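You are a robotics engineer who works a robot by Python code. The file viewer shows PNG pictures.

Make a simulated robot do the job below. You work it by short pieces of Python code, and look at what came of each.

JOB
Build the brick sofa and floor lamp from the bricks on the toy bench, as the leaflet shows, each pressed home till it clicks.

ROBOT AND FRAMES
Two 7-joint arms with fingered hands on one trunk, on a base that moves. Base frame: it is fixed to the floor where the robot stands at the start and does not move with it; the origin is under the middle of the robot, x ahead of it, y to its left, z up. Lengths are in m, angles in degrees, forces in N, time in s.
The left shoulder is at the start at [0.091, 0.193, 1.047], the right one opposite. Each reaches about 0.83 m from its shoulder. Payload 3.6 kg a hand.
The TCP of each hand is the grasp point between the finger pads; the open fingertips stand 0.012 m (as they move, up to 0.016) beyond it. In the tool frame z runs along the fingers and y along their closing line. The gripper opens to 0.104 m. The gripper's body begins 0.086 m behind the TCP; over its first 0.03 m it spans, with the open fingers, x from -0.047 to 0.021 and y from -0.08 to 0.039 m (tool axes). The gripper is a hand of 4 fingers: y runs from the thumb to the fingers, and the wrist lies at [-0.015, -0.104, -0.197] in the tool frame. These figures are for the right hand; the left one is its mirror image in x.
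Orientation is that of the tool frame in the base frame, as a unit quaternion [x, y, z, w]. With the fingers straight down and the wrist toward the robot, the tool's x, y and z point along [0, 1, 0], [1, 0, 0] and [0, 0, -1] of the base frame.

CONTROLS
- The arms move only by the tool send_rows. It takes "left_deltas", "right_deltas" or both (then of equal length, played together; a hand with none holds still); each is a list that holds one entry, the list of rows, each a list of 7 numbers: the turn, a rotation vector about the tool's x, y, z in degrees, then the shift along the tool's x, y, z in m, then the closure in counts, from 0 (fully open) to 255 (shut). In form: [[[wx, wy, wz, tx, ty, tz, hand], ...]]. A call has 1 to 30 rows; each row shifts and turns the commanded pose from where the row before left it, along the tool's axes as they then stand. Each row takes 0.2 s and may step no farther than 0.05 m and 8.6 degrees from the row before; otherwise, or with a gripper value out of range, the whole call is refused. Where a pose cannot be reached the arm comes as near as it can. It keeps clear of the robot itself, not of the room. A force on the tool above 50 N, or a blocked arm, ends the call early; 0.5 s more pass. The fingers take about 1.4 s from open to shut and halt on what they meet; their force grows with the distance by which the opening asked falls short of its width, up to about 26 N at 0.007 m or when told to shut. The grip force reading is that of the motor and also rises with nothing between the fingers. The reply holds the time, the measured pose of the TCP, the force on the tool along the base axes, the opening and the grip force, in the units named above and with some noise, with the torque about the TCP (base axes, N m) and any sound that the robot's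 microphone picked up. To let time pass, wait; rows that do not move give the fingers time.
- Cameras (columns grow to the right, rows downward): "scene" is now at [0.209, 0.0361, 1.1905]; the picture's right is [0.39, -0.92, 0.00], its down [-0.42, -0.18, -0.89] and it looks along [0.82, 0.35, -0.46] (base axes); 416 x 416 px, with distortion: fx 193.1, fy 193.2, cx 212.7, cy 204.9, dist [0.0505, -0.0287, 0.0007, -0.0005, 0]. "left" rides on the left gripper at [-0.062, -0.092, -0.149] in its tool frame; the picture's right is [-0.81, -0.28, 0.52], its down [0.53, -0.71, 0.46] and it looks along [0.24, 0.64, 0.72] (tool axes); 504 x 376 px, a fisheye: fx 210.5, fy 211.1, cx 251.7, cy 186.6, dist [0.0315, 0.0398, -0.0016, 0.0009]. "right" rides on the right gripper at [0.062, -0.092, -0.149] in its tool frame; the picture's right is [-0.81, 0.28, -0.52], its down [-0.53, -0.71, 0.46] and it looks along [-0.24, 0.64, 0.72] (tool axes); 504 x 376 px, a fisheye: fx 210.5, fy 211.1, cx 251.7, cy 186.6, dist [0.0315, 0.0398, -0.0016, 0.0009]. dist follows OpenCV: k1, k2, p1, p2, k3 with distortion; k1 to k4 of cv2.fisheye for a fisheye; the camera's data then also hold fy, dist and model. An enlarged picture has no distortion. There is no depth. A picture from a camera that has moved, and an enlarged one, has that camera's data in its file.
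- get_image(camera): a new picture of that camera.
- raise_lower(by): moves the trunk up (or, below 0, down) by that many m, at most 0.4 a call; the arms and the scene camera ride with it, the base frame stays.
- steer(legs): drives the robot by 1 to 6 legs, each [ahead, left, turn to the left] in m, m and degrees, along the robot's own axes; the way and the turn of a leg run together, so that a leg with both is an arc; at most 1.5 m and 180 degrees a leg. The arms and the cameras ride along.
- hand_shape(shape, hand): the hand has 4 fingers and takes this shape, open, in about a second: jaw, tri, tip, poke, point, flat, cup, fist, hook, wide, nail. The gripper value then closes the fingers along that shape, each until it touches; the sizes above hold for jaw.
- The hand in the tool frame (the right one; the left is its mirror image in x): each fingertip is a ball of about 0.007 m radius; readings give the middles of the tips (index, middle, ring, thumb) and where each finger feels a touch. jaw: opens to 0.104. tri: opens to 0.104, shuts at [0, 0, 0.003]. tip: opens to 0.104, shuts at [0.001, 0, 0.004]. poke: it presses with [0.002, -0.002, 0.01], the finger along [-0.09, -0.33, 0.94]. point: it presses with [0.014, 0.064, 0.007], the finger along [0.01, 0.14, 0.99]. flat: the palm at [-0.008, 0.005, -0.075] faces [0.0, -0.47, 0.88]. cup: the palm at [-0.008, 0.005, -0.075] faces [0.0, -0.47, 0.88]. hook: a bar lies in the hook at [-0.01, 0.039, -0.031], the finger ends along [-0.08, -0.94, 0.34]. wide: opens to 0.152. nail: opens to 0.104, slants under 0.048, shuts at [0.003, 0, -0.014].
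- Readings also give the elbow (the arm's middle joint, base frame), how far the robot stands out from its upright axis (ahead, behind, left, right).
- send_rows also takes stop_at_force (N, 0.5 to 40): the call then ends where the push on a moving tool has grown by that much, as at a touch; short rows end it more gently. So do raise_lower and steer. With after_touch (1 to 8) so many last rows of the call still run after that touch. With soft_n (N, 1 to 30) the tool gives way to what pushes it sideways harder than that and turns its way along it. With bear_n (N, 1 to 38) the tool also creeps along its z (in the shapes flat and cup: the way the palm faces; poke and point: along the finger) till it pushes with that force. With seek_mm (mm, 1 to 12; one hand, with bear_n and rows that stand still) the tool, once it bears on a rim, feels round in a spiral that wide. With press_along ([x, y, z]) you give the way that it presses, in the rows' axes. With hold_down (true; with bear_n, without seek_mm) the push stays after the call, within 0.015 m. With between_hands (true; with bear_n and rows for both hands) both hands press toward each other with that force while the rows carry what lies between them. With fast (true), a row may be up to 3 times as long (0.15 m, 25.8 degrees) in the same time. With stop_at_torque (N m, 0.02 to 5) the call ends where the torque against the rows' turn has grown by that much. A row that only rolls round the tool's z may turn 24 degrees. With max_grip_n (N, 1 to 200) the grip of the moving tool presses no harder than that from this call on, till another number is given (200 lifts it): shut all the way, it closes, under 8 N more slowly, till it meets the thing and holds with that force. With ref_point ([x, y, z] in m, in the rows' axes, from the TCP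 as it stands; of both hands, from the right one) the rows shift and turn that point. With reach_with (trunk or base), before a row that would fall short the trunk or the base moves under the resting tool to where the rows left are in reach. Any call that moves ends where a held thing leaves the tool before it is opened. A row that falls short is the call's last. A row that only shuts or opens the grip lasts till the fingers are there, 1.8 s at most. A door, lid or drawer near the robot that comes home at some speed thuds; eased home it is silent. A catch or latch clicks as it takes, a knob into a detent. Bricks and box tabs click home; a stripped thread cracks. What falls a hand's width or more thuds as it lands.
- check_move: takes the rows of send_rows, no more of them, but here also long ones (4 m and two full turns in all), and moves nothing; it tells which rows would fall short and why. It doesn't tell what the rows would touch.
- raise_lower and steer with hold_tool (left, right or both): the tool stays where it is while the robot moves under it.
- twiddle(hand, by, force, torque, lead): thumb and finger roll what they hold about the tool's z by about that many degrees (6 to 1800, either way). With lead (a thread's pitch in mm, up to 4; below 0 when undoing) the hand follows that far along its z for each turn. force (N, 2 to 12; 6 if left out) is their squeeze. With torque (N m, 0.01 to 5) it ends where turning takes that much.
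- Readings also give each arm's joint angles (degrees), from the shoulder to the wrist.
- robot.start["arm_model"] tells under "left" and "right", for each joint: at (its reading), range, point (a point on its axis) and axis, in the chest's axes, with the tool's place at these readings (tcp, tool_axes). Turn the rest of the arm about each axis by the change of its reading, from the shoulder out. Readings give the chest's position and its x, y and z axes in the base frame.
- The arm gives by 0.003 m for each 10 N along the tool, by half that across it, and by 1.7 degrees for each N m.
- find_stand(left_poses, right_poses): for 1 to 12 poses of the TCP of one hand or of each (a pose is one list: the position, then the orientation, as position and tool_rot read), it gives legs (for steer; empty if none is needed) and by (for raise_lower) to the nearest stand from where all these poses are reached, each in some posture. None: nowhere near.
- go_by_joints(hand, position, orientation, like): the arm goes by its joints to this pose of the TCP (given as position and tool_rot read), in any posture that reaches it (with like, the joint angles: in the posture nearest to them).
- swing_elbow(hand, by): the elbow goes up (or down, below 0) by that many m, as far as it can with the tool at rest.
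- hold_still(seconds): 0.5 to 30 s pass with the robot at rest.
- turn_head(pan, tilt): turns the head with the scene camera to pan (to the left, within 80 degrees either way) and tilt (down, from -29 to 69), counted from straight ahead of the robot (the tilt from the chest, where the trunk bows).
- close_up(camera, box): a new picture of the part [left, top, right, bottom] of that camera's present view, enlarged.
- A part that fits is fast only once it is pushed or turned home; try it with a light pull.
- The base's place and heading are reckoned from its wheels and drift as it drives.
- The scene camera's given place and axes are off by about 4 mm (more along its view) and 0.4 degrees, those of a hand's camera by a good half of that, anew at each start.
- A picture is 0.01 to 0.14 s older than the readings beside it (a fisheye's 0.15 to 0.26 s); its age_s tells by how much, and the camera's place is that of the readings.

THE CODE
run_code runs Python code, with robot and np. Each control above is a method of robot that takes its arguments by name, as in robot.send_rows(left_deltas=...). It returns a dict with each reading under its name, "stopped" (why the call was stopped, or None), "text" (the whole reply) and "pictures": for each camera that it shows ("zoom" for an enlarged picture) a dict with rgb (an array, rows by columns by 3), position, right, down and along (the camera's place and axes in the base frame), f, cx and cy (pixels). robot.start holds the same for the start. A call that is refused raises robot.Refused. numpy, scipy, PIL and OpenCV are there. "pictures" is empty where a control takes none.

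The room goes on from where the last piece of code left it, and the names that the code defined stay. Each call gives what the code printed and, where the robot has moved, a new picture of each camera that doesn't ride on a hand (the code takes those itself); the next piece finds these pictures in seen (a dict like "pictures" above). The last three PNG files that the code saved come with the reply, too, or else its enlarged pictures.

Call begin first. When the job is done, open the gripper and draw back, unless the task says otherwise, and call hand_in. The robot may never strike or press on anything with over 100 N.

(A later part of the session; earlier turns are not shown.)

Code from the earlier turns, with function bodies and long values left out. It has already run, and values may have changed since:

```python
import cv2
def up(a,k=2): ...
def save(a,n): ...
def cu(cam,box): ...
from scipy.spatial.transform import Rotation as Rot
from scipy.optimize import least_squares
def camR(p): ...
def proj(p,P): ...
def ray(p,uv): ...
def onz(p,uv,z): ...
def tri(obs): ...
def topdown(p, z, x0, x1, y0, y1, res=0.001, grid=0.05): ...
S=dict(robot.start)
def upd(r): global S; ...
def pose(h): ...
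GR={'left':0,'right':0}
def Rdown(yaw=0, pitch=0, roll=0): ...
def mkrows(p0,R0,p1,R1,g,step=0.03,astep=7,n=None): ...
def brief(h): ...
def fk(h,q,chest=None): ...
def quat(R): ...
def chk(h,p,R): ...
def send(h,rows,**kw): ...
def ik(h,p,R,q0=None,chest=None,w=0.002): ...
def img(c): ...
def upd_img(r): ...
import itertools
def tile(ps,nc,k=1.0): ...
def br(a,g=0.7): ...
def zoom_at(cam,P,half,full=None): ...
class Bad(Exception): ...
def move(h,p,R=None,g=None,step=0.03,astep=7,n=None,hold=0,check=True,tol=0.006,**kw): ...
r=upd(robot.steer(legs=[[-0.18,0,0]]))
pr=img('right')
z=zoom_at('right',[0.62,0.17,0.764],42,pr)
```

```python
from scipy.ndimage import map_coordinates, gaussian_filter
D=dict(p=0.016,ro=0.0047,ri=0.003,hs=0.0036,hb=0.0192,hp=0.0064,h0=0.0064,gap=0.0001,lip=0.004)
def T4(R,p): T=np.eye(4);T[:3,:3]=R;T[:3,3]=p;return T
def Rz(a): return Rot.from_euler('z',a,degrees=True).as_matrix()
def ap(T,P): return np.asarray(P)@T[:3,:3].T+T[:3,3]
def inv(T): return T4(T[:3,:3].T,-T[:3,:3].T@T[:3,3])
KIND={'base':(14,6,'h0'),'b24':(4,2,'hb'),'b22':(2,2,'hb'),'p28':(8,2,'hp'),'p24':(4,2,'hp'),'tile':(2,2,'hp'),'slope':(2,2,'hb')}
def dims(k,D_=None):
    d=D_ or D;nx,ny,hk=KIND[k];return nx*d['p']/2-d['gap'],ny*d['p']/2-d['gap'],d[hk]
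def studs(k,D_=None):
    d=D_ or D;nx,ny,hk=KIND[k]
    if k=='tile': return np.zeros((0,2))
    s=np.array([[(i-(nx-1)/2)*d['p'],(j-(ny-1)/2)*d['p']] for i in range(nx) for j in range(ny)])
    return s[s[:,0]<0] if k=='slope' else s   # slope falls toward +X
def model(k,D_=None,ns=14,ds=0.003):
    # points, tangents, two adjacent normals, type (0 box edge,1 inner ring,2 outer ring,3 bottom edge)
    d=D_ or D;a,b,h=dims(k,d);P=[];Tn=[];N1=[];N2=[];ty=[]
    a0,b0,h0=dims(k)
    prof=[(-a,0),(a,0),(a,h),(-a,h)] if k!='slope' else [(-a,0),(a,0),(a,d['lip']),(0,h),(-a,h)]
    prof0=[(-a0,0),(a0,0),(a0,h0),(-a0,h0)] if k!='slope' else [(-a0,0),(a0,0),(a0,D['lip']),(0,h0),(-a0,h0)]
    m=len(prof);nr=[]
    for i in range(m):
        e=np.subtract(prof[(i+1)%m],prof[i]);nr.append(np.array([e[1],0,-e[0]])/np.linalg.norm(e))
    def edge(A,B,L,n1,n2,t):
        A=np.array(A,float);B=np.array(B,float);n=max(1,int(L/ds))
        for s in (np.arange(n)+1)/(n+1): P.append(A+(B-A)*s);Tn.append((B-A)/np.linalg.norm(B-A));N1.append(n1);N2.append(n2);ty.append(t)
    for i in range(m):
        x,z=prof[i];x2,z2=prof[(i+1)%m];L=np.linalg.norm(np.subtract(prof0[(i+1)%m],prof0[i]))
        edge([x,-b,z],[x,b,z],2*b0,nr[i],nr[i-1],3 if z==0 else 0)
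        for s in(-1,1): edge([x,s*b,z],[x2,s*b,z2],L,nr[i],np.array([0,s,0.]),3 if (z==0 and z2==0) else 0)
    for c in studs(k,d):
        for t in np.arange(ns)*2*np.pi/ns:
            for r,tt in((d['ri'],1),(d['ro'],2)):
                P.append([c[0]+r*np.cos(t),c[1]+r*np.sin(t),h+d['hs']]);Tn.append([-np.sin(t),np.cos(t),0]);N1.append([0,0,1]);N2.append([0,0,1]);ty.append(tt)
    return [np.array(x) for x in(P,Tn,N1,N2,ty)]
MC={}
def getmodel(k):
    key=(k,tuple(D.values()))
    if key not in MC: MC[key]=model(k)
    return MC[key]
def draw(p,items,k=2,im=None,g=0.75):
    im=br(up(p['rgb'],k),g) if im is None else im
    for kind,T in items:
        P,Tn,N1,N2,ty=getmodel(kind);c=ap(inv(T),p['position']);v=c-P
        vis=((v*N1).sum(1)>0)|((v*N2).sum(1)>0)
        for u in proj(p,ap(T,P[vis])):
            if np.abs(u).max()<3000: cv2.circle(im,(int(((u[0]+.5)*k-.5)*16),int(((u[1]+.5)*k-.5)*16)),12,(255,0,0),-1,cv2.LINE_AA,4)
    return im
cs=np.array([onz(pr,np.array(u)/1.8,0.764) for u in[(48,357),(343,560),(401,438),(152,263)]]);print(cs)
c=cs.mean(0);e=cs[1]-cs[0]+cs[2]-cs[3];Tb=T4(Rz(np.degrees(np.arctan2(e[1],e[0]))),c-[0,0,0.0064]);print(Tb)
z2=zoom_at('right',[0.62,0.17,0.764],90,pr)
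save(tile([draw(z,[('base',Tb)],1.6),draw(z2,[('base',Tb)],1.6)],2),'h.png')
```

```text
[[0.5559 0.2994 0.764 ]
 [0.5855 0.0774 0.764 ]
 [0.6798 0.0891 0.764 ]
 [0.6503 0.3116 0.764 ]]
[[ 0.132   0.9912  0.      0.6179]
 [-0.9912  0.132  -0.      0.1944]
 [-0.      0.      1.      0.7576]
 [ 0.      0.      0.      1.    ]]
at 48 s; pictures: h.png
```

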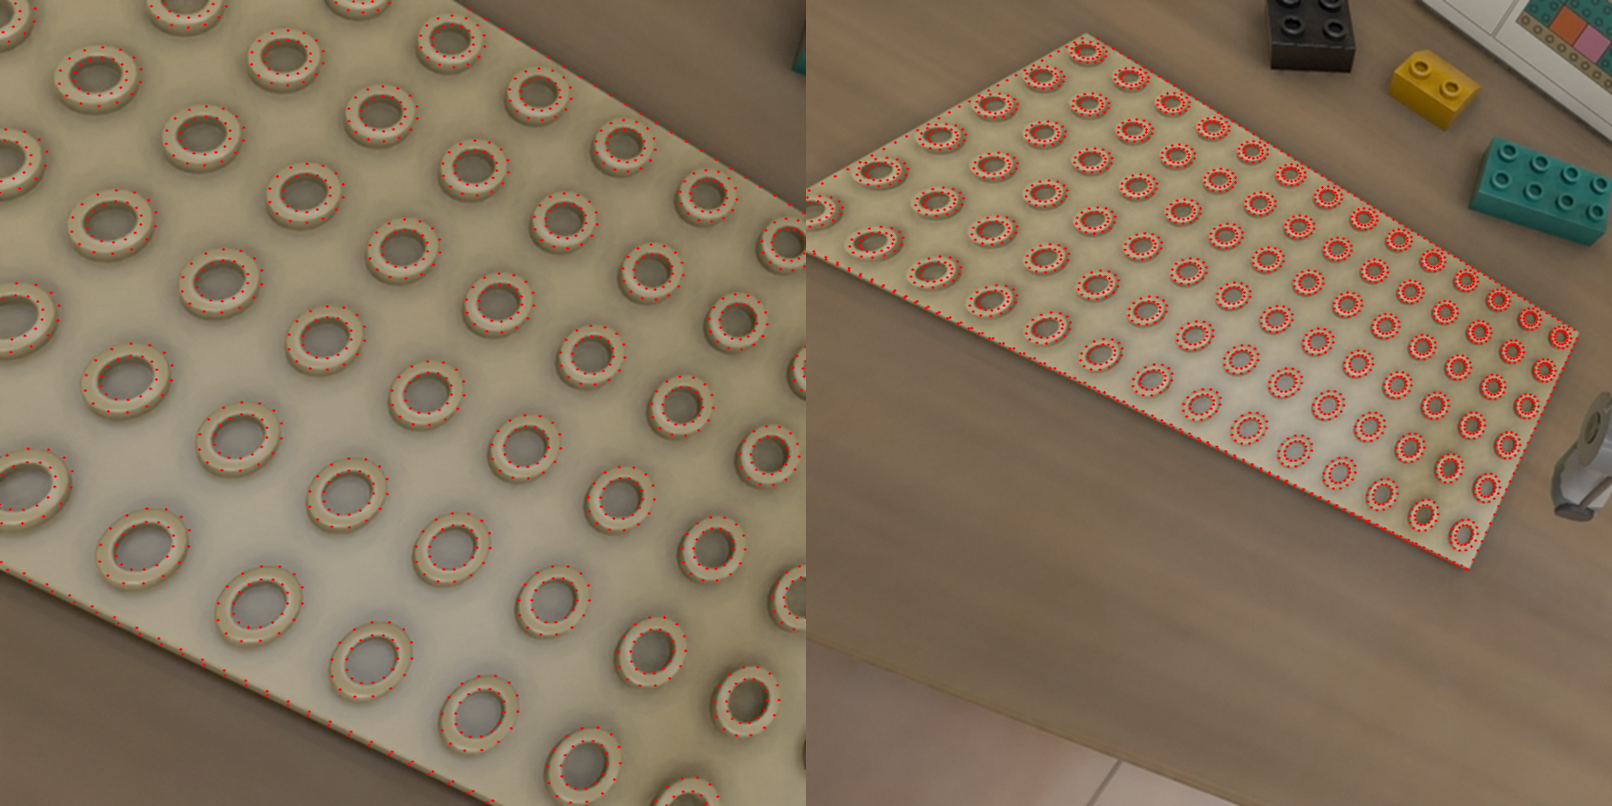

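```python
def prep(p):
    if '_g' not in p: p['_g']=gaussian_filter(np.sqrt(p['rgb'].astype(np.float32)+4)*16,(0.9,0.9,0))
    return p['_g']
def boxhit(c,Pw,kind,T,shrink=0.0004):
    a,b,h=dims(kind);Ti=inv(T);o=ap(Ti,c);q=ap(Ti,Pw);d=q-o;d[np.abs(d)<1e-12]=1e-12
    lo=np.array([-a,-b,0])+shrink;hi=np.array([a,b,h])-shrink
    t1=(lo-o)/d;t2=(hi-o)/d;tn=np.minimum(t1,t2).max(1);tf=np.maximum(t1,t2).min(1)
    return (tn<tf)&(tn<1)&(tf>0)
def measure(p,kind,T,rng,occ=(),types=(0,1,2,3),thr=1.2,caps=()):
    P,Tn,N1,N2,ty=getmodel(kind);c=ap(inv(T),p['position']);v=c-P;v/=np.linalg.norm(v,axis=1)[:,None]
    vis=(((v*N1).sum(1)>0.08)|((v*N2).sum(1)>0.08))&np.isin(ty,types)
    rad=np.cross(Tn,[0,0,1.]);vis&=~((ty==2)&((rad*v).sum(1)>0.12))
    Pw=ap(T,P)
    # own studs hide far top edges
    st=studs(kind);h=dims(kind)[2]
    if len(st) and c[2]>h:
        e=np.where(vis&(ty==0))[0]
        for zz in(0.3,1.0):
            q=P[e]+v[e]*((h+D['hs']*zz-P[e,2])/v[e,2])[:,None]
            vis[e[(np.linalg.norm(q[:,None,:2]-st[None],axis=2).min(1)<D['ro']+0.0006)]]=False
    for k2,T2 in occ: vis&=~boxhit(p['position'],Pw,k2,T2,-0.0003 if np.linalg.norm(T2-T)>1e-9 else 0.001)
    for A,B,rr in caps:
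        for s in np.linspace(0,1,8):
            C=A+(B-A)*s;dv=Pw-p['position'];L=np.linalg.norm(dv,axis=1);dv=dv/L[:,None];t=dv@(C-p['position'])
            vis&=~((np.linalg.norm(p['position']+dv*t[:,None]-C,axis=1)<rr)&(t<L+0.004))
    u=proj(p,Pw);t=proj(p,ap(T,P+Tn*1e-4))-u;t/=np.linalg.norm(t,axis=1)[:,None]+1e-12;n=np.stack([t[:,1],-t[:,0]],1)
    ro_=proj(p,ap(T,P+rad*1e-4))-u;n[(ty>0)&(ty<3)&((n*ro_).sum(1)<0)]*=-1
    H,W=p['rgb'].shape[:2];vis&=(u[:,0]>rng+3)&(u[:,0]<W-rng-4)&(u[:,1]>rng+3)&(u[:,1]<H-rng-4)
    i=np.where(vis)[0]
    if len(i)==0: return i,np.zeros((0,2)),np.zeros((0,2)),np.zeros(0)
    s=np.arange(-rng-1,rng+1.01,0.5);g=prep(p);pr_=0
    for o in(-1,0,1):
        q=u[i,None]+n[i,None]*s[None,:,None]+t[i,None]*o
        pr_=pr_+np.stack([map_coordinates(g[...,ch],[q[...,1],q[...,0]],order=1) for ch in range(3)],-1)/3
    gr=(pr_[:,2:]-pr_[:,:-2]);s=s[1:-1];mag=np.sqrt((gr**2).mean(-1));sg=gr.mean(-1)
    mag=np.where((ty[i]==1)[:,None]&(sg<0),mag*0.3,mag);mag=np.where((ty[i]==2)[:,None]&(sg>0),mag*0.4,mag)
    pk=np.zeros_like(mag,bool);pk[:,1:-1]=(mag[:,1:-1]>=mag[:,:-2])&(mag[:,1:-1]>mag[:,2:])
    sc=np.where(pk,np.minimum(mag,8)*np.exp(-0.5*(s/(0.7*rng))**2),0);j=np.clip(sc.argmax(1),1,len(s)-2);k=np.arange(len(i))
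    m0,m1,m2=mag[k,j-1],mag[k,j],mag[k,j+1];off=s[j]+0.5*np.clip(0.5*(m0-m2)/(m0-2*m1+m2-1e-9),-.5,.5)
    ok=(m1>thr)&(sc[k,j]>0);w=np.sqrt(np.minimum(m1,6)/6)*np.where(ty[i]==3,0.6,1)
    return i[ok],(u[i]+n[i]*off[:,None])[ok],n[i][ok],w[ok]
def dT(x): return T4(Rot.from_rotvec(x[3:6]).as_matrix(),x[:3])
def fit(views,kind,T,free=(0,1,2,3,4,5),rngs=(8,6,4,3,2.5),occ=(),prior=None,types=(0,1,2,3),caps=(),verbose=True):
    P=getmodel(kind)[0];free=list(free);T0=T.copy();x=np.zeros(len(free))
    def mk(x): y=np.zeros(6);y[free]=x;y[:3]*=1e-3;y[3:]=np.radians(y[3:]);return T0@dT(y)
    for rng in rngs:
        ms=[measure(p,kind,mk(x),rng,occ,types,caps=caps) for p in views]
        def f(x):
            T=mk(x);r=[((proj(p,ap(T,P[i]))-u)*n).sum(1)*w for p,(i,u,n,w) in zip(views,ms) if len(i)]
            return np.concatenate(r+([x*np.array(prior)[free]] if prior is not None else [x*1e-3]))
        s=least_squares(f,x,loss='cauchy',f_scale=max(0.6,rng/4),diff_step=None,x_scale=1.0);x=s.x
    r=s.fun[:-len(x)]
    if verbose: print(kind,'n',[len(m[0]) for m in ms],'med %.2f inl %.2f'%(np.median(np.abs(r)),(np.abs(r)<1).mean()),'dx',x.round(2))
    return mk(x)
def pp(T):
    return 'p %s yaw %.2f tilt %s'%((T[:3,3]*1000).round(1),np.degrees(np.arctan2(T[1,0],T[0,0])),np.degrees(T[:2,2]).round(2))
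T1=fit([z,z2],'base',Tb);print(pp(T1))
CAL={'right':[],'left':[],'scene':[]}
def calview(cam,Tb):
    full=img(cam);vs=[zoom_at(cam,ap(Tb,[x,0,0.006]),45 if cam!='scene' else 35,full) for x in((-0.06,0.06) if cam!='scene' else (-0.04,0.04))]
    CAL[cam].append(vs);return full
fs=[]
for p,R in [([0.66,0.1,0.86],Rdown(10,0)),([0.68,0.14,0.83],Rdown(40,0)),([0.66,0.10,0.88],Rdown(-15,0)),([0.62,0.12,0.84],Rdown(20,-20)),([0.62,0.1,0.86],Rdown(60,-15)),([0.64,0.16,0.88],Rdown(30,0,20)),([0.66,0.1,0.86],Rdown(10,0,-20))]:
    try:
        move('right',p,R,hold=2);fs.append(calview('right',Tb));print(S['right_joint angles'])
    except Bad as e: print(e)
save(tile(fs,3,1),'h.png')
```

```text
base n [976, 2105] med 0.31 inl 0.93 dx [-0.1  -0.51  1.39 -0.29  0.16  0.21]
p [617.4 194.4 759. ] yaw -82.20 tilt [ 0.31 -0.12]
[-22.6, 136.4, 38.3, 123.4, 52.0, -47.5, 92.5]
[-30.8, 136.9, 42.0, 111.7, 64.2, -26.0, 51.6]
[-30.3, 137.7, 53.6, 123.6, 58.6, -72.9, 109.4]
[-39.4, 124.4, 41.9, 139.1, 4.1, -59.9, 106.6]
[-14.8, 123.1, 19.9, 122.7, 11.2, 1.8, 80.1]
[-12.7, 146.6, 20.1, 117.3, 40.2, -1.2, 106.5]
[-27.5, 147.1, 44.7, 123.4, 53.5, -69.1, 89.7]
at 61 s; pictures: scene, h.png
```

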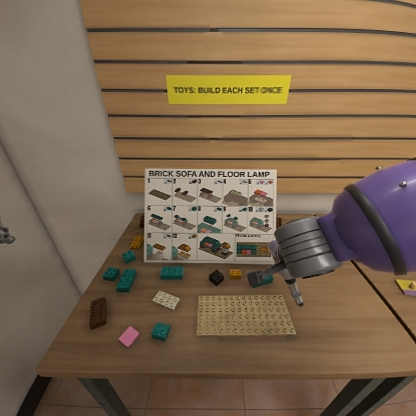

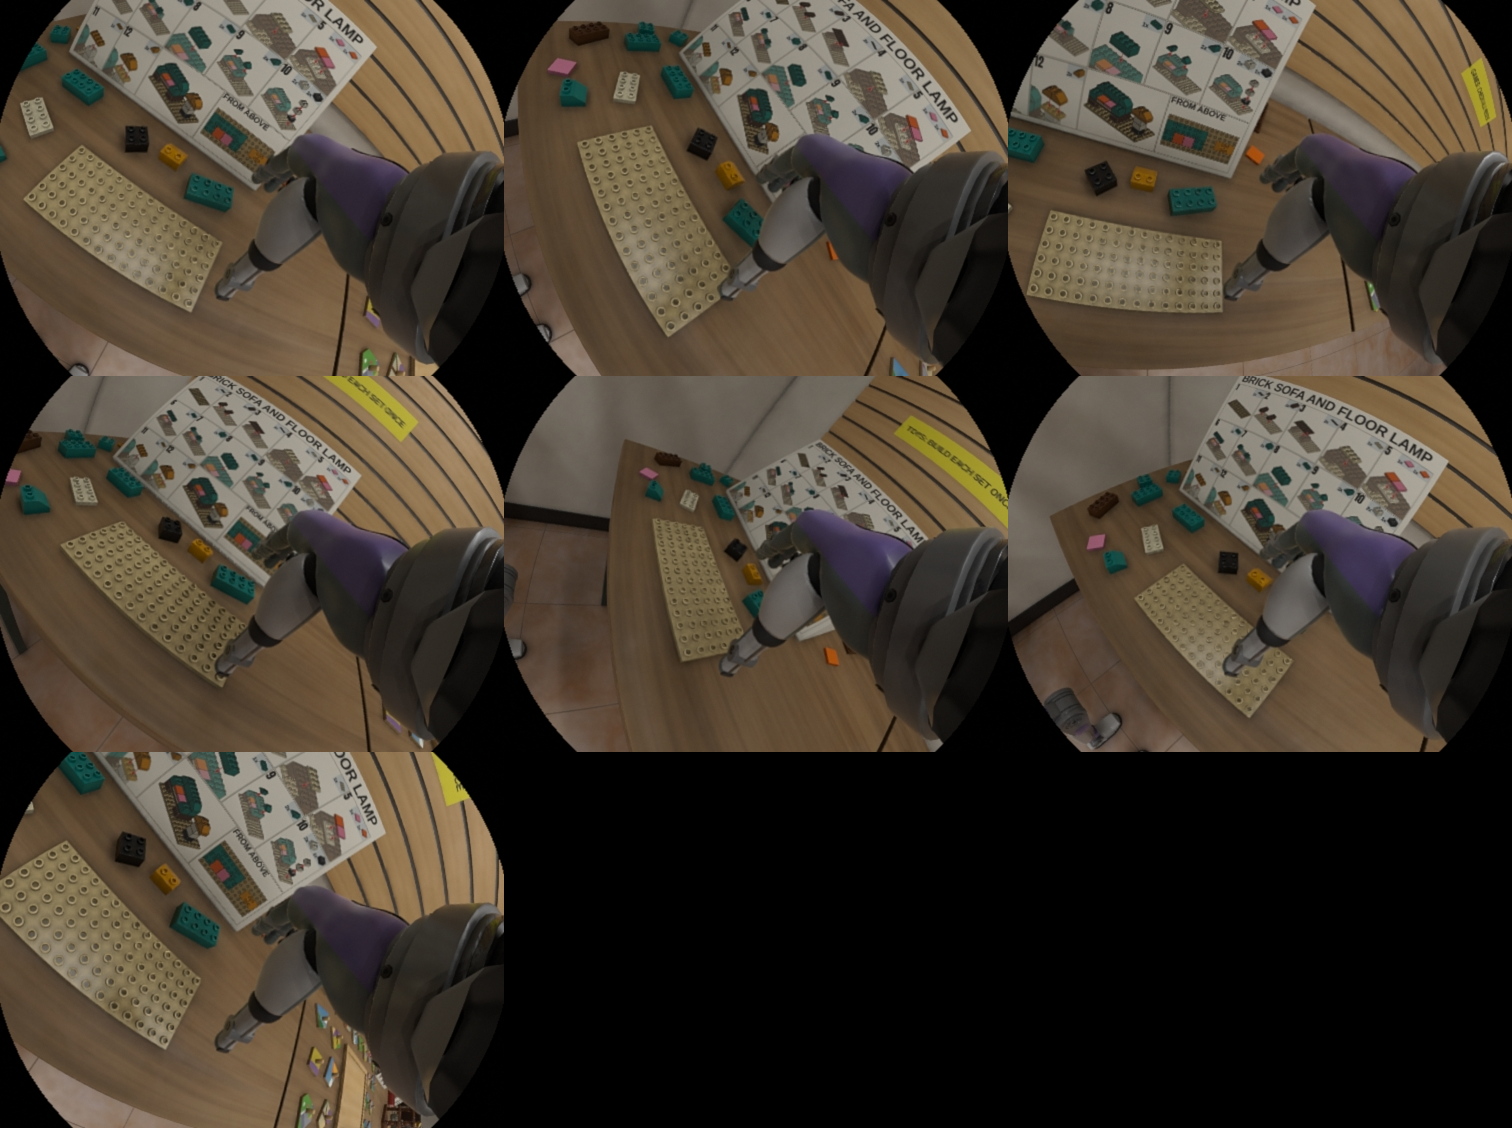

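```python
move('right',[0.62,-0.1,0.95],Rdown(15,0));print(S['right_joint angles'],S['right_elbow'])
q,e1,e2=ik('right',np.array([0.62,-0.1,0.95]),Rdown(15,0),[70,60,-25,90,80,-80,15]);print(q,e1,e2,fk('right',q)[2][3])
try:
    upd(robot.go_by_joints(hand='right',position=[0.62,-0.1,0.95],orientation=quat(Rdown(15)),like=[float(x) for x in q]));print(S['right_joint angles'],S['right_elbow'])
except robot.Refused as e: print(e)
fs=[]
for pan,tilt in[(0,30),(25,30),(-25,30),(0,10),(0,50)]:
    upd(robot.turn_head(pan=pan,tilt=tilt));upd(robot.hold_still(seconds=0.5));calview('scene',T1)
upd(robot.turn_head(pan=0,tilt=35))
move('left',[0.6,0.42,0.95],Rdown(0,0))
for p,R in [([0.64,0.3,0.86],Rdown(0,0)),([0.66,0.26,0.83],Rdown(-30,0)),([0.64,0.3,0.88],Rdown(25,0)),([0.6,0.28,0.84],Rdown(-10,-20)),([0.60,0.3,0.86],Rdown(-50,-15)),([0.62,0.24,0.88],Rdown(-20,0,-20)),([0.64,0.3,0.86],Rdown(0,0,20))]:
    try:
        move('left',p,R,hold=2);fs.append(calview('left',T1));print(S['left_joint angles'])
    except Bad as e: print(e)
move('left',[0.6,0.42,0.92],Rdown(0,0))
save(tile(fs,3,1),'h.png')
```

```text
[6.2, 84.6, 40.5, 122.4, 80.0, -69.5, 21.9] [0.2792, -0.2823, 1.0758]
[ 45.3841  64.2428  15.9522 122.5919  69.4705 -92.1129  16.1697] 1.2857289251712635e-05 0.0037723013278937404 [ 0.3178 -0.2523  0.9757]
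[43.7, 65.0, 16.2, 122.6, 69.7, -90.8, 16.4] [0.3145, -0.2543, 0.9844]
Traceback (most recent call last):
  File "code26", line 11, in <module>
    move('left',[0.6,0.42,0.95],Rdown(0,0))
    ~~~~^^^^^^^^^^^^^^^^^^^^^^^^^^^^^^^^^^^
  File "code23", line 11, in move
    if 'stop_at_force' not in kw and 'bear_n' not in kw and (r['stopped'] or e>tol): raise Bad('err %.4f '%e+r['text'])
                                                                                     ^^^^^^^^^^^^^^^^^^^^^^^^^^^^^^^^^^
Bad: err 0.0063 clock: 77.2
left_position: [0.6062, 0.4213, 0.9503]
left_tool_rot: [0.709, 0.705, 0.001, 0.0]
left_contact_force: [-0.1, -0.1, -0.1]
left_wrist_torque: [0.02, 0.01, -0.01]
left_grip_width: 0.1037
left_grasp_force: 0.0
left_shape: jaw
left_fingertips: [[-0.0067, 0.0579, 0.0023], [0.011, 0.0594, 0.0037], [0.0281, 0.0595, 0.0003], [0.0003, -0.059, 0.0019]]
left_joint angles: [-4.8, 135.8, 37.1, 127.0, 72.5, -46.2, 78.2]
left_elbow: [0.3231, 0.6316, 1.2708]
right_position: [0.6197, -0.1005, 0.9497]
right_tool_rot: [0.61, 0.793, 0.0, -0.001]
right_contact_force: [-0.3, 0.6, -0.1]
right_wrist_torque: [-0.02, 0.02, 0.0]
right_grip_width: 0.1038
right_grasp_force: 0.0
right_shape: jaw
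right_fingertips: [[0.0058, 0.0581, 0.0033], [-0.0108, 0.0584, 0.0038], [-0.0273, 0.0593, -0.0007], [-0.0004, -0.0588, 0.0022]]
right_joint angles: [43.8, 65.1, 16.2, 122.6, 69.7, -90.7, 16.5]
right_elbow: [0.314, -0.2564, 0.9796]
left joints allow a turn about the tool's z of: [150.0, -70.0]
trunk travel left (down, up): [-0.329, 0.207]
robot x, y, heading: [0.1261, 0.2097, 6.6]
stands out: [0.578, 0.278, 0.473, 0.553]
chest position: [0.1909, 0.2137, 1.109]
chest axes: [[0.8356, 0.0959, -0.5409], [-0.1141, 0.9935, -0.0001], [0.5373, 0.0618, 0.8411]]
head pan, tilt: [-0.1, 35.0]
at 77 s; pictures: scene, 172_zoom.png, 176_zoom.png, 177_zoom.png
```

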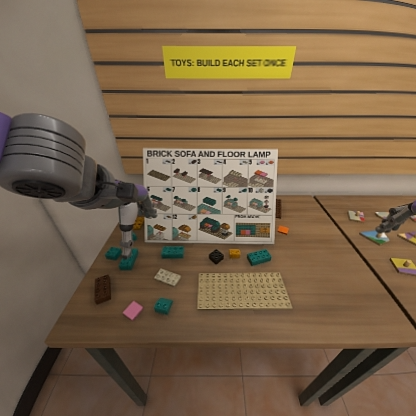

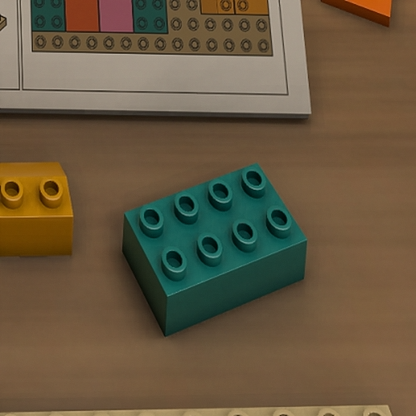

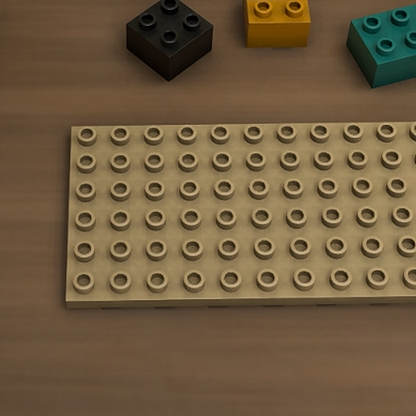

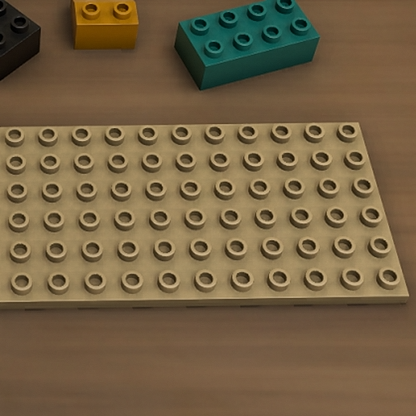

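```python
def move(h,p,R=None,g=None,step=0.03,astep=7,n=None,hold=0,check=True,tol=0.012,fine=0,**kw):
    p0,R0=pose(h);R=R0 if R is None else R;g=GR[h] if g is None else g;p=np.array(p,float)
    rows=mkrows(p0,R0,p,R,g,step,astep,n)
    if check and (np.linalg.norm(p-p0)>0.015 or len(rows)>1):
        t=robot.check_move(**{h+'_deltas':[rows if len(rows)<=30 else mkrows(p0,R0,p,R,g,n=30)]})['text']
        if not t.startswith('every row'): raise Bad(t)
    r=send(h,rows+[[0,0,0,0,0,0,int(g)]]*hold,**kw)
    e=np.linalg.norm(pose(h)[0]-p)
    if 'stop_at_force' not in kw and 'bear_n' not in kw and (r['stopped'] or e>tol): raise Bad('err %.4f '%e+r['text'])
    for i in range(fine):
        p0,R0=pose(h)
        if r['stopped'] or (np.linalg.norm(p-p0)<0.00025 and np.degrees(Rot.from_matrix(R0.T@R).magnitude())<0.25): break
        r=send(h,mkrows(p0,R0,p,R,g,n=1)+[[0,0,0,0,0,0,int(g)]]*2)
    return r
fs=[]
for p,R in [([0.64,0.3,0.86],Rdown(0,0)),([0.66,0.26,0.83],Rdown(-30,0)),([0.64,0.3,0.88],Rdown(25,0)),([0.6,0.28,0.84],Rdown(-10,-20)),([0.60,0.3,0.86],Rdown(-50,-15)),([0.62,0.24,0.88],Rdown(-20,0,-20)),([0.64,0.3,0.86],Rdown(0,0,20))]:
    try:
        move('left',p,R,hold=2);fs.append(calview('left',T1));print((pose('left')[0]-p)*1000,S['left_joint angles'],S['robot x, y, heading'],S['chest position'])
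    except Bad as e: print(e)
move('left',[0.6,0.42,0.92],Rdown(0,0))
for cam in CAL:
    for vs in CAL[cam]:
        try: print(cam,pp(fit(vs,'base',T1,rngs=(12,8,6,4,3,2.5),verbose=False)))
        except Exception as e: print(e)
save(tile(fs,3,1),'h.png')
```

```text
[-4.3 -2.8 -0.3] [-54.9, 146.9, 80.7, 118.1, 50.4, -76.8, 85.8] [0.1261, 0.2096, 6.6] [0.1919, 0.2144, 1.1052]
[-5.1  6.6  4.9] [-66.3, 146.8, 88.9, 108.7, 53.2, -60.9, 50.5] [0.1262, 0.2096, 6.6] [0.1916, 0.2145, 1.1077]
left hand would fall short: row 2, 3, 4, 5, 6, 7, 8 (row 2: joint 2 at its end (1 is at the shoulder); short by 0.003 m and 3.0 degrees; another posture of the arm reaches the last pose; with reach_with the robot looks for a place from which the rows are in reach)
left fingertips at the last pose, as now bent (base frame): [[0.697, 0.319, 0.877], [0.69, 0.334, 0.876], [0.684, 0.35, 0.88], [0.588, 0.275, 0.878]]
[ 1.2 -1.7  2.3] [-67.6, 141.6, 75.8, 134.0, 11.4, -77.9, 93.3] [0.1262, 0.2096, 6.5] [0.1915, 0.2153, 1.1101]
[-0.4  2.  -2.4] [-36.6, 133.6, 48.3, 123.1, 35.7, -15.4, 60.7] [0.1262, 0.2096, 6.6] [0.19, 0.2142, 1.112]
[ 0.8 -2.1  0.8] [-40.2, 145.3, 62.7, 115.8, 64.4, -34.5, 77.7] [0.1262, 0.2097, 6.6] [0.1906, 0.2145, 1.1077]
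left hand would fall short: row 4, 5, 6, 7 (row 4: joint 2 at its end (1 is at the shoulder); short by 0.009 m and 6.0 degrees; another posture of the arm reaches the last pose; with reach_with the robot looks for a place from which the rows are in reach)
left fingertips at the last pose, as now bent (base frame): [[0.698, 0.297, 0.854], [0.699, 0.313, 0.859], [0.7, 0.327, 0.868], [0.581, 0.302, 0.857]]
right p [615.8 195.5 757.7] yaw -82.07 tilt [ 0.27 -0.07]
right p [615.9 195.5 756. ] yaw -82.19 tilt [ 0.78 -0.43]
right p [616.6 193.8 758.4] yaw -82.14 tilt [0.35 0.1 ]
right p [616.4 195.6 759.3] yaw -82.18 tilt [0.12 0.05]
right p [617.5 197.2 754.1] yaw -81.48 tilt [ 1.66 -0.8 ]
right p [614.7 194.4 763.5] yaw -82.90 tilt [-0.93  3.38]
right p [616.8 193.8 758.9] yaw -82.22 tilt [0.24 0.16]
left p [618.2 196.8 756. ] yaw -83.10 tilt [1.47 2.74]
left p [614.9 196.4 760.8] yaw -82.14 tilt [0.13 0.1 ]
left p [613.3 195.6 760.9] yaw -82.16 tilt [-0.28  0.25]
left p [613.1 198.1 761.4] yaw -82.29 tilt [0.2  0.17]
left p [617.9 193.6 755.4] yaw -82.62 tilt [ 0.81 -0.97]
scene p [619.4 195.5 756.9] yaw -82.86 tilt [-0.72  0.36]
scene p [618.7 195.6 759.5] yaw -82.26 tilt [-1.17  0.59]
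scene p [614.9 194.4 761.4] yaw -82.38 tilt [ 0.13 -0.18]
scene p [617.3 194.8 760.6] yaw -82.08 tilt [ 1.8  -0.54]
scene p [619.6 194.5 757.2] yaw -82.74 tilt [-0.67  0.21]
at 87 s; pictures: scene, h.png
```

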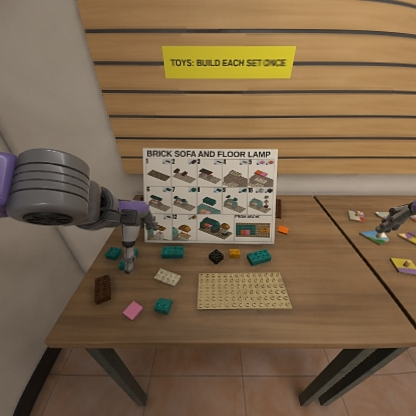

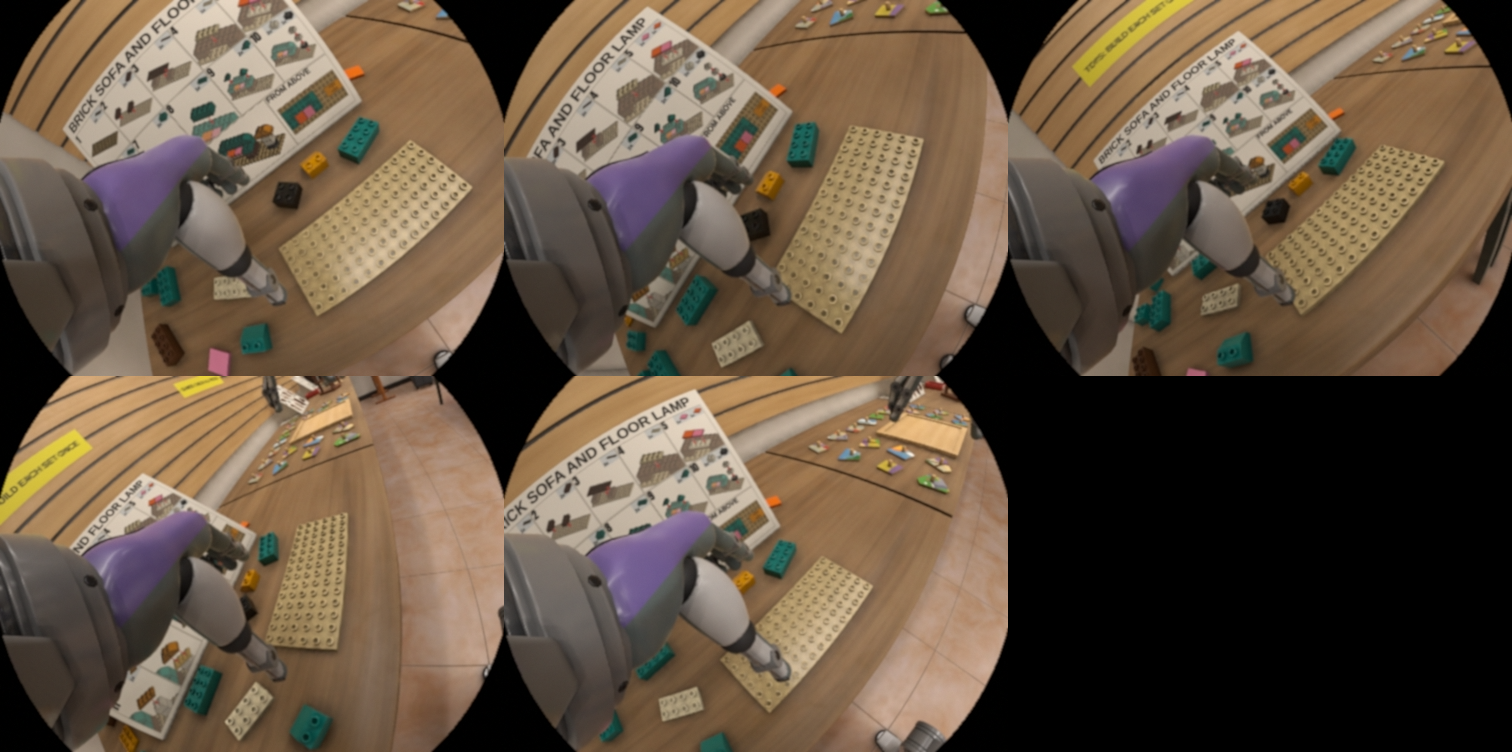

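```python
def grads(p):
    if '_gx' not in p:
        g=gaussian_filter(prep(p),(0.8,0.8,0));p['_gy'],p['_gx']=np.gradient(g,axis=(0,1))
    return p['_gx'],p['_gy']
def vispts(p,kind,T,occ=(),caps=()):
    P,Tn,N1,N2,ty=getmodel(kind);c=ap(inv(T),p['position']);v=c-P;v/=np.linalg.norm(v,axis=1)[:,None]
    vis=(((v*N1).sum(1)>0.08)|((v*N2).sum(1)>0.08));rad=np.cross(Tn,[0,0,1.]);vis&=~((ty==2)&((rad*v).sum(1)>0.12))
    Pw=ap(T,P)
    for k2,T2 in occ: vis&=~boxhit(p['position'],Pw,k2,T2)
    u=proj(p,Pw);t=proj(p,ap(T,P+Tn*1e-4))-u;t/=np.linalg.norm(t,axis=1)[:,None]+1e-12;n=np.stack([t[:,1],-t[:,0]],1)
    ro_=proj(p,ap(T,P+rad*1e-4))-u;n[(ty>0)&(ty<3)&((n*ro_).sum(1)<0)]*=-1
    return P[vis],u[vis],n[vis],ty[vis]
def scoreat(p,u,n,ty):
    # u (...,N,2)
    gx,gy=grads(p);H,W=gx.shape[:2];x=np.rint(u[...,0]).astype(int);y=np.rint(u[...,1]).astype(int)
    ok=(x>=0)&(x<W)&(y>=0)&(y<H);x=np.clip(x,0,W-1);y=np.clip(y,0,H-1)
    a=gx[y,x];b=gy[y,x];d=a*n[...,0,None]+b*n[...,1,None];tt=-a*n[...,1,None]+b*n[...,0,None]
    m=np.sqrt((d*d).mean(-1));mt=np.sqrt((tt*tt).mean(-1));s=d.mean(-1)
    v=np.where(ty==1,np.tanh(s/2.5),np.where(ty==2,0.6*np.tanh(-s/2.5),np.tanh(np.maximum(m-mt,0)/2.5)))
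    return (v*ok).sum(-1)
def coarse(views,kind,T,rx=0.006,ry=0.006,rz=0,ra=0,st=0.0007,sa=2.5,occ=(),maxn=500,world=True,verbose=False):
    ax=lambda r,s:np.arange(-np.ceil(r/s),np.ceil(r/s)+.1)*s
    G=np.array(list(itertools.product(ax(rx,st),ax(ry,st),ax(rz,st))));best=(-1e9,None)
    for a in ax(ra,sa):
        Ta=T@T4(Rz(a),np.zeros(3));sc=0;N=0
        for p in views:
            P,u,n,ty=vispts(p,kind,Ta,occ);H,W=p['rgb'].shape[:2]
            k=np.where((u[:,0]>-30)&(u[:,0]<W+30)&(u[:,1]>-30)&(u[:,1]<H+30))[0]
            if len(k)==0: continue
            if len(k)>maxn: k=np.random.default_rng(0).choice(k,maxn,replace=False)
            Pw=ap(Ta,P[k]);J=np.stack([(proj(p,Pw+T[:3,i]*1e-3)-u[k])/1e-3 for i in range(3)],0)
            sc=sc+scoreat(p,u[k][None]+np.einsum('gi,inj->gnj',G,J),n[k],ty[k]);N+=len(k)
        j=np.argmax(sc)
        if sc[j]/N>best[0]: best=(sc[j]/N,T@T4(Rz(a),G[j]),a,G[j])
    if verbose: print('coarse %.2f'%best[0],best[2],best[3]*1000)
    return best[1]
FT={}
for cam in CAL:
    FT[cam]=[]
    for vs in CAL[cam]:
        T=coarse(vs,'base',T1,0.006,0.006,0.002,0,st=0.0008)
        T=fit(vs,'base',T,rngs=(4,3,3,2.5,2.5),verbose=True);FT[cam].append(T);print(cam,pp(T))
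```

```text
base n [1029, 989] med 0.36 inl 0.93 dx [ 0.29  0.21 -0.47  0.03 -0.06  0.13]
right p [615.8 195.5 757.7] yaw -82.07 tilt [ 0.27 -0.07]
base n [990, 791] med 0.36 inl 0.95 dx [ 0.06 -0.16  0.35  0.02 -0.07  0.01]
right p [614.6 195.6 758.6] yaw -82.19 tilt [ 0.28 -0.06]
base n [1030, 1155] med 0.34 inl 0.91 dx [-0.28  0.01  0.23 -0.07 -0.21  0.06]
right p [616.6 193.8 758.4] yaw -82.14 tilt [0.35 0.1 ]
base n [1013, 866] med 0.45 inl 0.95 dx [ 0.24  0.05  0.31  0.17 -0.2   0.02]
right p [616.4 195.6 759.3] yaw -82.18 tilt [0.12 0.05]
base n [1302, 1053] med 0.43 inl 0.94 dx [-0.02  0.01  0.25  0.18 -0.36 -0.04]
right p [614.7 196.5 756.9] yaw -82.24 tilt [0.08 0.21]
base n [1199, 951] med 0.37 inl 0.92 dx [ 0.28 -0.51  1.43 -0.12 -0.19 -0.5 ]
right p [614.8 197.8 759.6] yaw -82.70 tilt [0.41 0.09]
base n [877, 895] med 0.36 inl 0.95 dx [-0.28  0.2  -0.08  0.04 -0.29 -0.02]
right p [616.8 193.8 758.9] yaw -82.22 tilt [0.24 0.16]
base n [975, 966] med 0.40 inl 0.90 dx [ 0.31  0.33 -0.41  0.19 -0.34 -0.1 ]
left p [611.9 195.7 760.2] yaw -82.30 tilt [0.08 0.19]
base n [816, 941] med 0.47 inl 0.86 dx [ 0.09  0.24 -0.61  0.15 -0.24  0.07]
left p [614.9 196.4 760.8] yaw -82.14 tilt [0.13 0.1 ]
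base n [900, 1020] med 0.54 inl 0.80 dx [-0.14  0.16 -0.55  0.53 -0.45  0.04]
left p [613.3 195.6 760.9] yaw -82.16 tilt [-0.28  0.25]
base n [1179, 1255] med 0.58 inl 0.81 dx [-0.21  0.27 -0.04  0.08 -0.3  -0.09]
left p [613.1 198.1 761.4] yaw -82.29 tilt [0.2  0.16]
base n [918, 1114] med 0.46 inl 0.87 dx [ 0.1   0.06 -0.22  0.13 -0.33 -0.1 ]
left p [612.1 197.6 760.4] yaw -82.30 tilt [0.14 0.19]
base n [1404, 1478] med 0.29 inl 1.00 dx [ 0.18 -0.5   0.09  0.26 -0.1  -0.35]
scene p [617.8 187.8 761.5] yaw -82.55 tilt [ 0.04 -0.05]
base n [1221, 1145] med 0.32 inl 0.99 dx [ 0.18  0.1  -0.07  0.28 -0.14 -0.33]
scene p [619.  188.8 761.3] yaw -82.53 tilt [ 0.01 -0.03]
base n [1396, 1504] med 0.28 inl 1.00 dx [ 0.39 -0.04  0.31  0.39 -0.11 -0.32]
scene p [615.9 187.3 761.7] yaw -82.53 tilt [-0.09 -0.06]
base n [0, 33] med 0.08 inl 1.00 dx [-13.72 -66.89 109.51  -9.22  15.39  11.65]
scene p [550.7 192.3 869.7] yaw -71.64 tilt [ 12.66 -12.67]
base n [1111, 1227] med 0.59 inl 0.69 dx [-0.51  1.2  -1.96  0.44 -0.81 -0.6 ]
scene p [614.3 190.4 757.8] yaw -82.80 tilt [-0.23  0.63]
at 87 s; pictures: none, as the robot has not moved
```

```python
CC={c:np.zeros(6) for c in CAL}
def corr(p,cam,x=None):
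    x=CC[cam] if x is None else x
    raw=p.get('_raw') or (np.array(p['position']),camR(p))
    U,_,Vt=np.linalg.svd(raw[1].T);Rc=U@Vt
    q=dict(p);q['_raw']=raw;q['cam']=cam;q['position']=raw[0]+Rc@x[:3]*1e-3
    Rn=Rc@Rot.from_rotvec(np.radians(x[3:])).as_matrix();q['right'],q['down'],q['along']=Rn.T
    return q
del CAL['scene'][3];del FT['scene'][3]
T=coarse(CAL['scene'][3],'base',FT['scene'][0],0.004,0.004,0.002,0);FT['scene'][3]=fit(CAL['scene'][3],'base',T,rngs=(4,3,3,2.5));print(pp(FT['scene'][3]))
MS={cam:[[measure(p,'base',T,3) for p in vs] for vs,T in zip(CAL[cam],FT[cam])] for cam in CAL}
cams=['right','left','scene'];dk=['p','ro','ri','hs','h0']
def unpack(x):
    cc={c:x[6*i:6*i+6] for i,c in enumerate(cams)};d=dict(D)
    for k,v in zip(dk,x[18:23]): d[k]=v*1e-3
    Ts={c:T4(Rz(x[26]+(x[29] if c=='right' else 0)),np.r_[x[23:25]+(x[27:29] if c=='right' else 0),x[25]]*1e-3) for c in cams}
    return cc,d,Ts
MD={}
def f(x,split=False):
    cc,d,Ts=unpack(x);key=tuple(x[18:23])
    if key not in MD: MD[key]=model('base',d)[0]
    P=MD[key];out=[]
    for c in cams:
        Pw=ap(Ts[c],P)
        for vs,ms in zip(CAL[c],MS[c]):
            out.append(np.concatenate([((proj(corr(p,c,cc[c]),Pw[i])-u)*n).sum(1)*w for p,(i,u,n,w) in zip(vs,ms)]))
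    if split: return out
    return np.concatenate(out+[x[27:30]*[1,1,5],x[:18]*np.tile([.3,.3,.3,3,3,3],3)])
x0=np.r_[np.zeros(18),16,4.7,3,3.6,6.4,615,195,759,-82.2,0,0,0]
s=least_squares(f,x0,loss='soft_l1',f_scale=0.7,max_nfev=30);x=s.x
print(x[:18].reshape(3,6));print(x[18:]);print([round(float(np.median(np.abs(r))),2) for r in f(x,True)])
```

```text
base n [1467, 1638] med 0.23 inl 0.98 dx [ 0.23  0.77 -1.51  0.08 -0.08 -0.02]
p [618.  186.9 761.4] yaw -82.57 tilt [-0.04  0.01]
[[ 0.5966  1.6712 -4.0432  0.0759  0.5698  0.0597]
 [ 3.5581  1.3391  1.0384  0.8982 -0.4796 -0.0341]
 [-4.4927  3.4476 -1.2402  0.1064 -0.3349 -0.2153]]
[ 15.9663   4.5113   2.9211   4.1017   5.6666 614.4368 194.0131 761.7245 -82.1467   0.0135  -1.4793  -0.2895]
[1.25, 0.54, 1.07, 0.47, 2.02, 3.15, 1.86, 2.04, 2.84, 1.69, 2.04, 1.22, 0.23, 0.29, 0.16, 0.19]
at 87 s; pictures: none, as the robot has not moved
```

```python
cc,d_,Ts=unpack(x)
for c in cams:
    for vs,T in zip(CAL[c],FT[c]):
        print(c,pp(fit([corr(p,c,cc[c]) for p in vs],'base',coarse([corr(p,c,cc[c]) for p in vs],'base',Ts[c],0.003,0.003,0.002),rngs=(4,3,2.5),verbose=False)))
def setelbow(h,p,R,like=(60,60,-5,110,70,-90,15)):
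    q,e1,e2=ik(h,np.array(p),R,like)
    return upd(robot.go_by_joints(hand=h,position=[float(v) for v in p],orientation=quat(R),like=[float(v) for v in q]))
setelbow('left',[0.6,0.42,0.92],Rdown(0));print(S['left_joint angles'],S['left_elbow'])
move('left',[0.64,0.3,0.86],Rdown(-15,0));print(S['left_joint angles'],S['left_elbow'])
for i in range(4):
    full=img('left');vs=[zoom_at('left',ap(T1,[xx,0,0.006]),45,full) for xx in(-0.06,0.06)]
    print(S['left_position'],S['chest position'],full['position'],vs[1]['position'],pp(fit(vs,'base',coarse(vs,'base',T1,0.006,0.006,0.003,st=0.001),rngs=(4,3,2.5),verbose=False)))
    upd(robot.hold_still(seconds=1.0))
```

```text
right p [614.4 193.  760.4] yaw -82.33 tilt [-0.16  0.21]
right p [614.4 192.6 761.4] yaw -82.45 tilt [-0.23 -0.04]
right p [614.4 192.1 760.9] yaw -82.41 tilt [0.07 0.53]
right p [614.4 192.6 761.4] yaw -82.55 tilt [-0.32  0.15]
right p [615.6 192.8 759.8] yaw -82.58 tilt [-0.34  0.01]
right p [614.7 193.7 762. ] yaw -83.08 tilt [0.01 0.25]
right p [615.1 192.5 762. ] yaw -82.34 tilt [-0.26  0.42]
left p [614.7 193.9 758.2] yaw -82.52 tilt [-0.9   0.11]
left p [616.3 193.5 759.1] yaw -82.37 tilt [-0.78  0.48]
left p [616.  193.1 760.3] yaw -82.34 tilt [-1.28  0.28]
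left p [613.6 194.1 761.8] yaw -82.50 tilt [-0.53  0.84]
left p [614.9 194.2 759.8] yaw -82.18 tilt [-0.84  0.46]
scene p [615.6 193.9 759.7] yaw -82.15 tilt [-0.06 -0.05]
scene p [615.7 193.6 759.4] yaw -82.14 tilt [-0.09 -0.07]
scene p [615.5 194.1 759.8] yaw -82.13 tilt [-0.19 -0.01]
scene p [615.  194.  760.5] yaw -82.19 tilt [-0.13 -0.12]
[80.7, 43.1, -34.9, 129.5, 45.7, -103.3, 47.2] [0.3569, 0.6307, 0.9533]
[81.7, 27.0, -48.3, 116.5, 36.6, -93.0, 38.6] [0.3999, 0.555, 0.9261]
[0.6418, 0.3004, 0.8614] [0.1922, 0.2154, 1.1081] [0.5357 0.2657 1.0104] [0.5357 0.2657 1.0104] p [613.3 193.9 761.3] yaw -82.66 tilt [0.24 0.42]
[0.6416, 0.3008, 0.8615] [0.1921, 0.2154, 1.1081] [0.5353 0.2662 1.0104] [0.5353 0.2662 1.0104] p [613.3 195.7 761.5] yaw -82.32 tilt [0.2  0.22]
[0.6416, 0.3008, 0.8615] [0.1921, 0.2154, 1.1081] [0.5354 0.2662 1.0105] [0.5354 0.2662 1.0105] p [613.4 195.6 761.5] yaw -82.32 tilt [0.17 0.22]
[0.6416, 0.3008, 0.8615] [0.1921, 0.2154, 1.1081] [0.5354 0.2662 1.0105] [0.5354 0.2662 1.0105] p [613.4 195.7 761.5] yaw -82.33 tilt [0.2  0.22]
at 97 s; pictures: scene, 225_zoom.png, 228_zoom.png, 229_zoom.png
```

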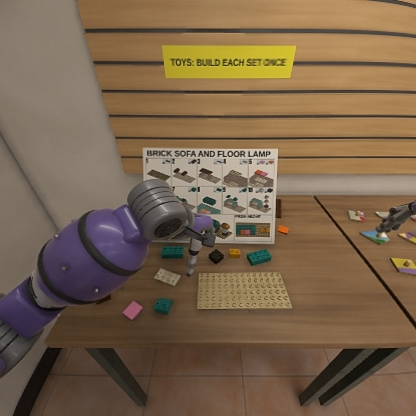

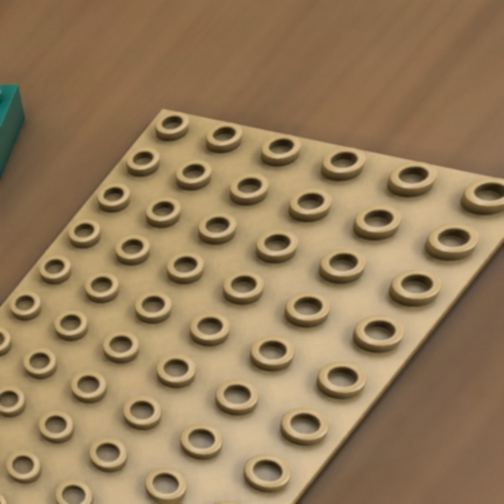

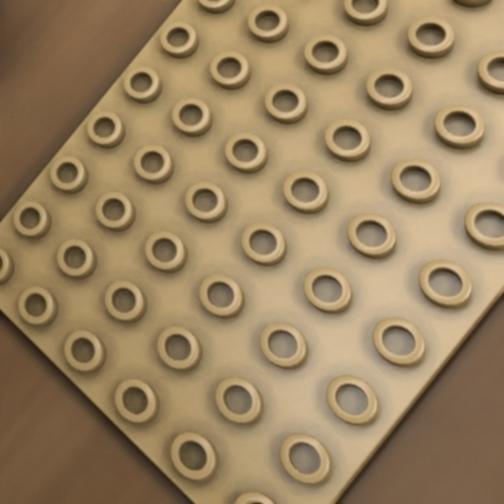

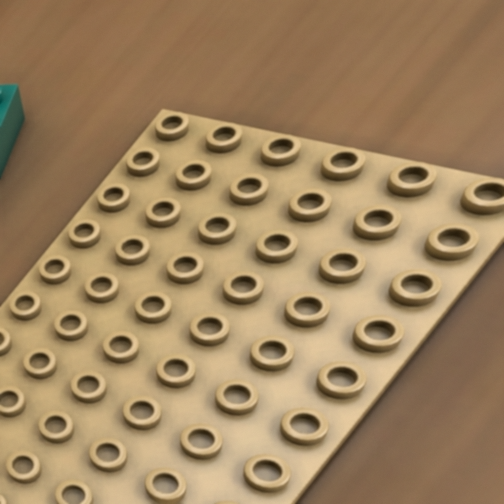

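```python
def rest(t=1.0): return upd(robot.hold_still(seconds=t))
CAL['left']=[];CAL['right']=[];INFO={'left':[],'right':[]}
for p,R in [([0.64,0.3,0.86],Rdown(-15,0)),([0.66,0.26,0.83],Rdown(-35,0)),([0.64,0.3,0.88],Rdown(20,0)),([0.6,0.28,0.84],Rdown(-10,-20)),([0.60,0.3,0.86],Rdown(-50,-15)),([0.62,0.24,0.88],Rdown(-20,0,-20)),([0.64,0.3,0.86],Rdown(0,0,15)),([0.66,0.24,0.83],Rdown(6,0,0))]:
    try:
        move('left',p,R);rest(1.2);calview('left',T1);INFO['left'].append(dict(S));print((pose('left')[0]-p)*1000,S['left_joint angles'],S['robot x, y, heading'],S['left_elbow'])
    except Bad as e: print(str(e)[:200])
move('left',[0.6,0.45,0.92],Rdown(0,0))
for p,R in [([0.66,0.1,0.86],Rdown(20,0)),([0.68,0.14,0.83],Rdown(45,0)),([0.66,0.10,0.88],Rdown(-10,0)),([0.62,0.12,0.84],Rdown(20,-20)),([0.62,0.1,0.86],Rdown(60,-15)),([0.64,0.16,0.88],Rdown(30,0,20)),([0.66,0.1,0.86],Rdown(10,0,-15)),([0.68,0.16,0.83],Rdown(7,0,0))]:
    try:
        move('right',p,R);rest(1.2);calview('right',T1);INFO['right'].append(dict(S));print((pose('right')[0]-p)*1000,S['right_joint angles'],S['robot x, y, heading'],S['right_elbow'])
    except Bad as e: print(str(e)[:200])
move('right',[0.62,-0.05,0.92],Rdown(15,0))
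for cam in ('right','left'):
    FT[cam]=[]
    for vs in CAL[cam]:
        T=coarse(vs,'base',T1,0.007,0.007,0.003,0,st=0.001)
        T=fit(vs,'base',T,rngs=(4,3,3,2.5,2.5),verbose=False);FT[cam].append(T);print(cam,pp(T))
```

```text
[-1.3  0.5 -0.8] [81.3, 27.1, -48.4, 117.0, 36.3, -92.9, 38.9] [0.1262, 0.2096, 6.5] [0.3989, 0.5534, 0.9202]
[ 1.1  1.1 -0.5] [82.7, 24.2, -52.2, 105.2, 44.9, -78.7, 18.9] [0.1262, 0.2096, 6.5] [0.4079, 0.5403, 0.9222]
[-0.5 -4.  -0.2] [90.0, 19.0, -57.9, 114.5, 25.2, -114.9, 74.1] [0.1262, 0.2096, 6.5] [0.441, 0.5149, 0.9476]
[-0.3  0.5  0.3] [79.7, 37.2, -70.3, 134.4, 6.7, -83.2, 66.0] [0.1262, 0.2096, 6.5] [0.3662, 0.5936, 0.9231]
[0.7 0.1 0.4] [96.7, 53.8, -74.5, 123.1, 62.5, -42.3, 15.1] [0.1262, 0.2096, 6.5] [0.3493, 0.663, 1.0146]
[ 0.6 -0.3 -1.1] [100.1, 37.2, -70.7, 115.4, 59.3, -63.9, 55.8] [0.1262, 0.2096, 6.5] [0.4161, 0.5995, 1.0035]
[-1.6 -0.3 -0.5] [110.3, 24.7, -84.8, 113.5, 40.2, -99.8, 71.1] [0.1262, 0.2096, 6.5] [0.4638, 0.5418, 1.0369]
[ 0.8  1.  -0.3] [104.3, 19.9, -81.8, 105.7, 37.1, -91.0, 80.8] [0.1262, 0.2096, 6.5] [0.465, 0.5182, 1.0066]
[ 0.3 -0.1 -1. ] [67.9, 40.8, -29.0, 122.5, 40.3, -91.7, 31.1] [0.1262, 0.2096, 6.5] [0.4128, -0.1484, 0.9123]
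[ 1.7 -1.   0.9] [71.4, 37.3, -33.4, 109.1, 52.6, -79.9, 4.5] [0.1262, 0.2096, 6.5] [0.4314, -0.1314, 0.9135]
[-1.3 -0.5 -0.8] [73.0, 31.3, -32.7, 123.9, 23.0, -113.9, 55.6] [0.1262, 0.2096, 6.5] [0.4387, -0.1007, 0.9043]
[-0.5  2.5 -0.6] [48.4, 48.9, -32.8, 139.5, 13.8, -70.7, 45.7] [0.1262, 0.2096, 6.5] [0.3365, -0.1883, 0.896]
[ 0.6 -1.6  0.6] [64.1, 67.0, -36.4, 122.3, 82.1, -46.9, -12.9] [0.1262, 0.2096, 6.5] [0.3529, -0.2431, 0.9924]
[ 1.2  1.2 -1. ] [79.5, 49.9, -42.7, 117.0, 67.5, -70.0, 35.2] [0.1262, 0.2096, 6.5] [0.426, -0.1761, 0.9643]
[-3.   1.8 -0.4] [88.6, 43.1, -58.7, 123.9, 32.3, -102.0, 52.0] [0.1262, 0.2096, 6.5] [0.4624, -0.1445, 0.9716]
[ 2.5 -0.2  0.6] [84.6, 37.6, -56.3, 114.9, 33.0, -90.2, 58.3] [0.1262, 0.2096, 6.5] [0.4668, -0.1211, 0.9471]
right p [616.1 196.4 757.4] yaw -82.15 tilt [ 0.23 -0.06]
right p [615.8 196.5 757.5] yaw -82.17 tilt [ 0.12 -0.13]
right p [617.  195.8 758.1] yaw -82.09 tilt [ 0.31 -0.05]
right p [616.5 196.4 759.8] yaw -82.16 tilt [0.19 0.06]
right p [614.  195.8 757.3] yaw -82.16 tilt [0.12 0.15]
right p [616.  197.5 759.8] yaw -82.14 tilt [ 0.28 -0.06]
right p [618.  194.7 759.3] yaw -82.24 tilt [0.18 0.  ]
right p [618.  195.8 758.9] yaw -82.18 tilt [0.21 0.11]
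left p [612.6 196.  761.1] yaw -82.21 tilt [0.19 0.29]
left p [614.1 197.2 762.7] yaw -82.19 tilt [0.12 0.19]
left p [613.3 194.7 760.4] yaw -82.21 tilt [0.07 0.13]
left p [612.5 195.7 760.4] yaw -82.33 tilt [0.05 0.14]
left p [614.5 197.7 761. ] yaw -82.34 tilt [0.11 0.24]
left p [614.1 197.7 761.4] yaw -82.29 tilt [0.13 0.16]
left p [614.4 196.  760.3] yaw -82.18 tilt [0.03 0.11]
left p [612.6 194.3 760.4] yaw -82.23 tilt [0.14 0.07]
at 144 s; pictures: scene, 322_zoom.png, 327_zoom.png, 328_zoom.png
```

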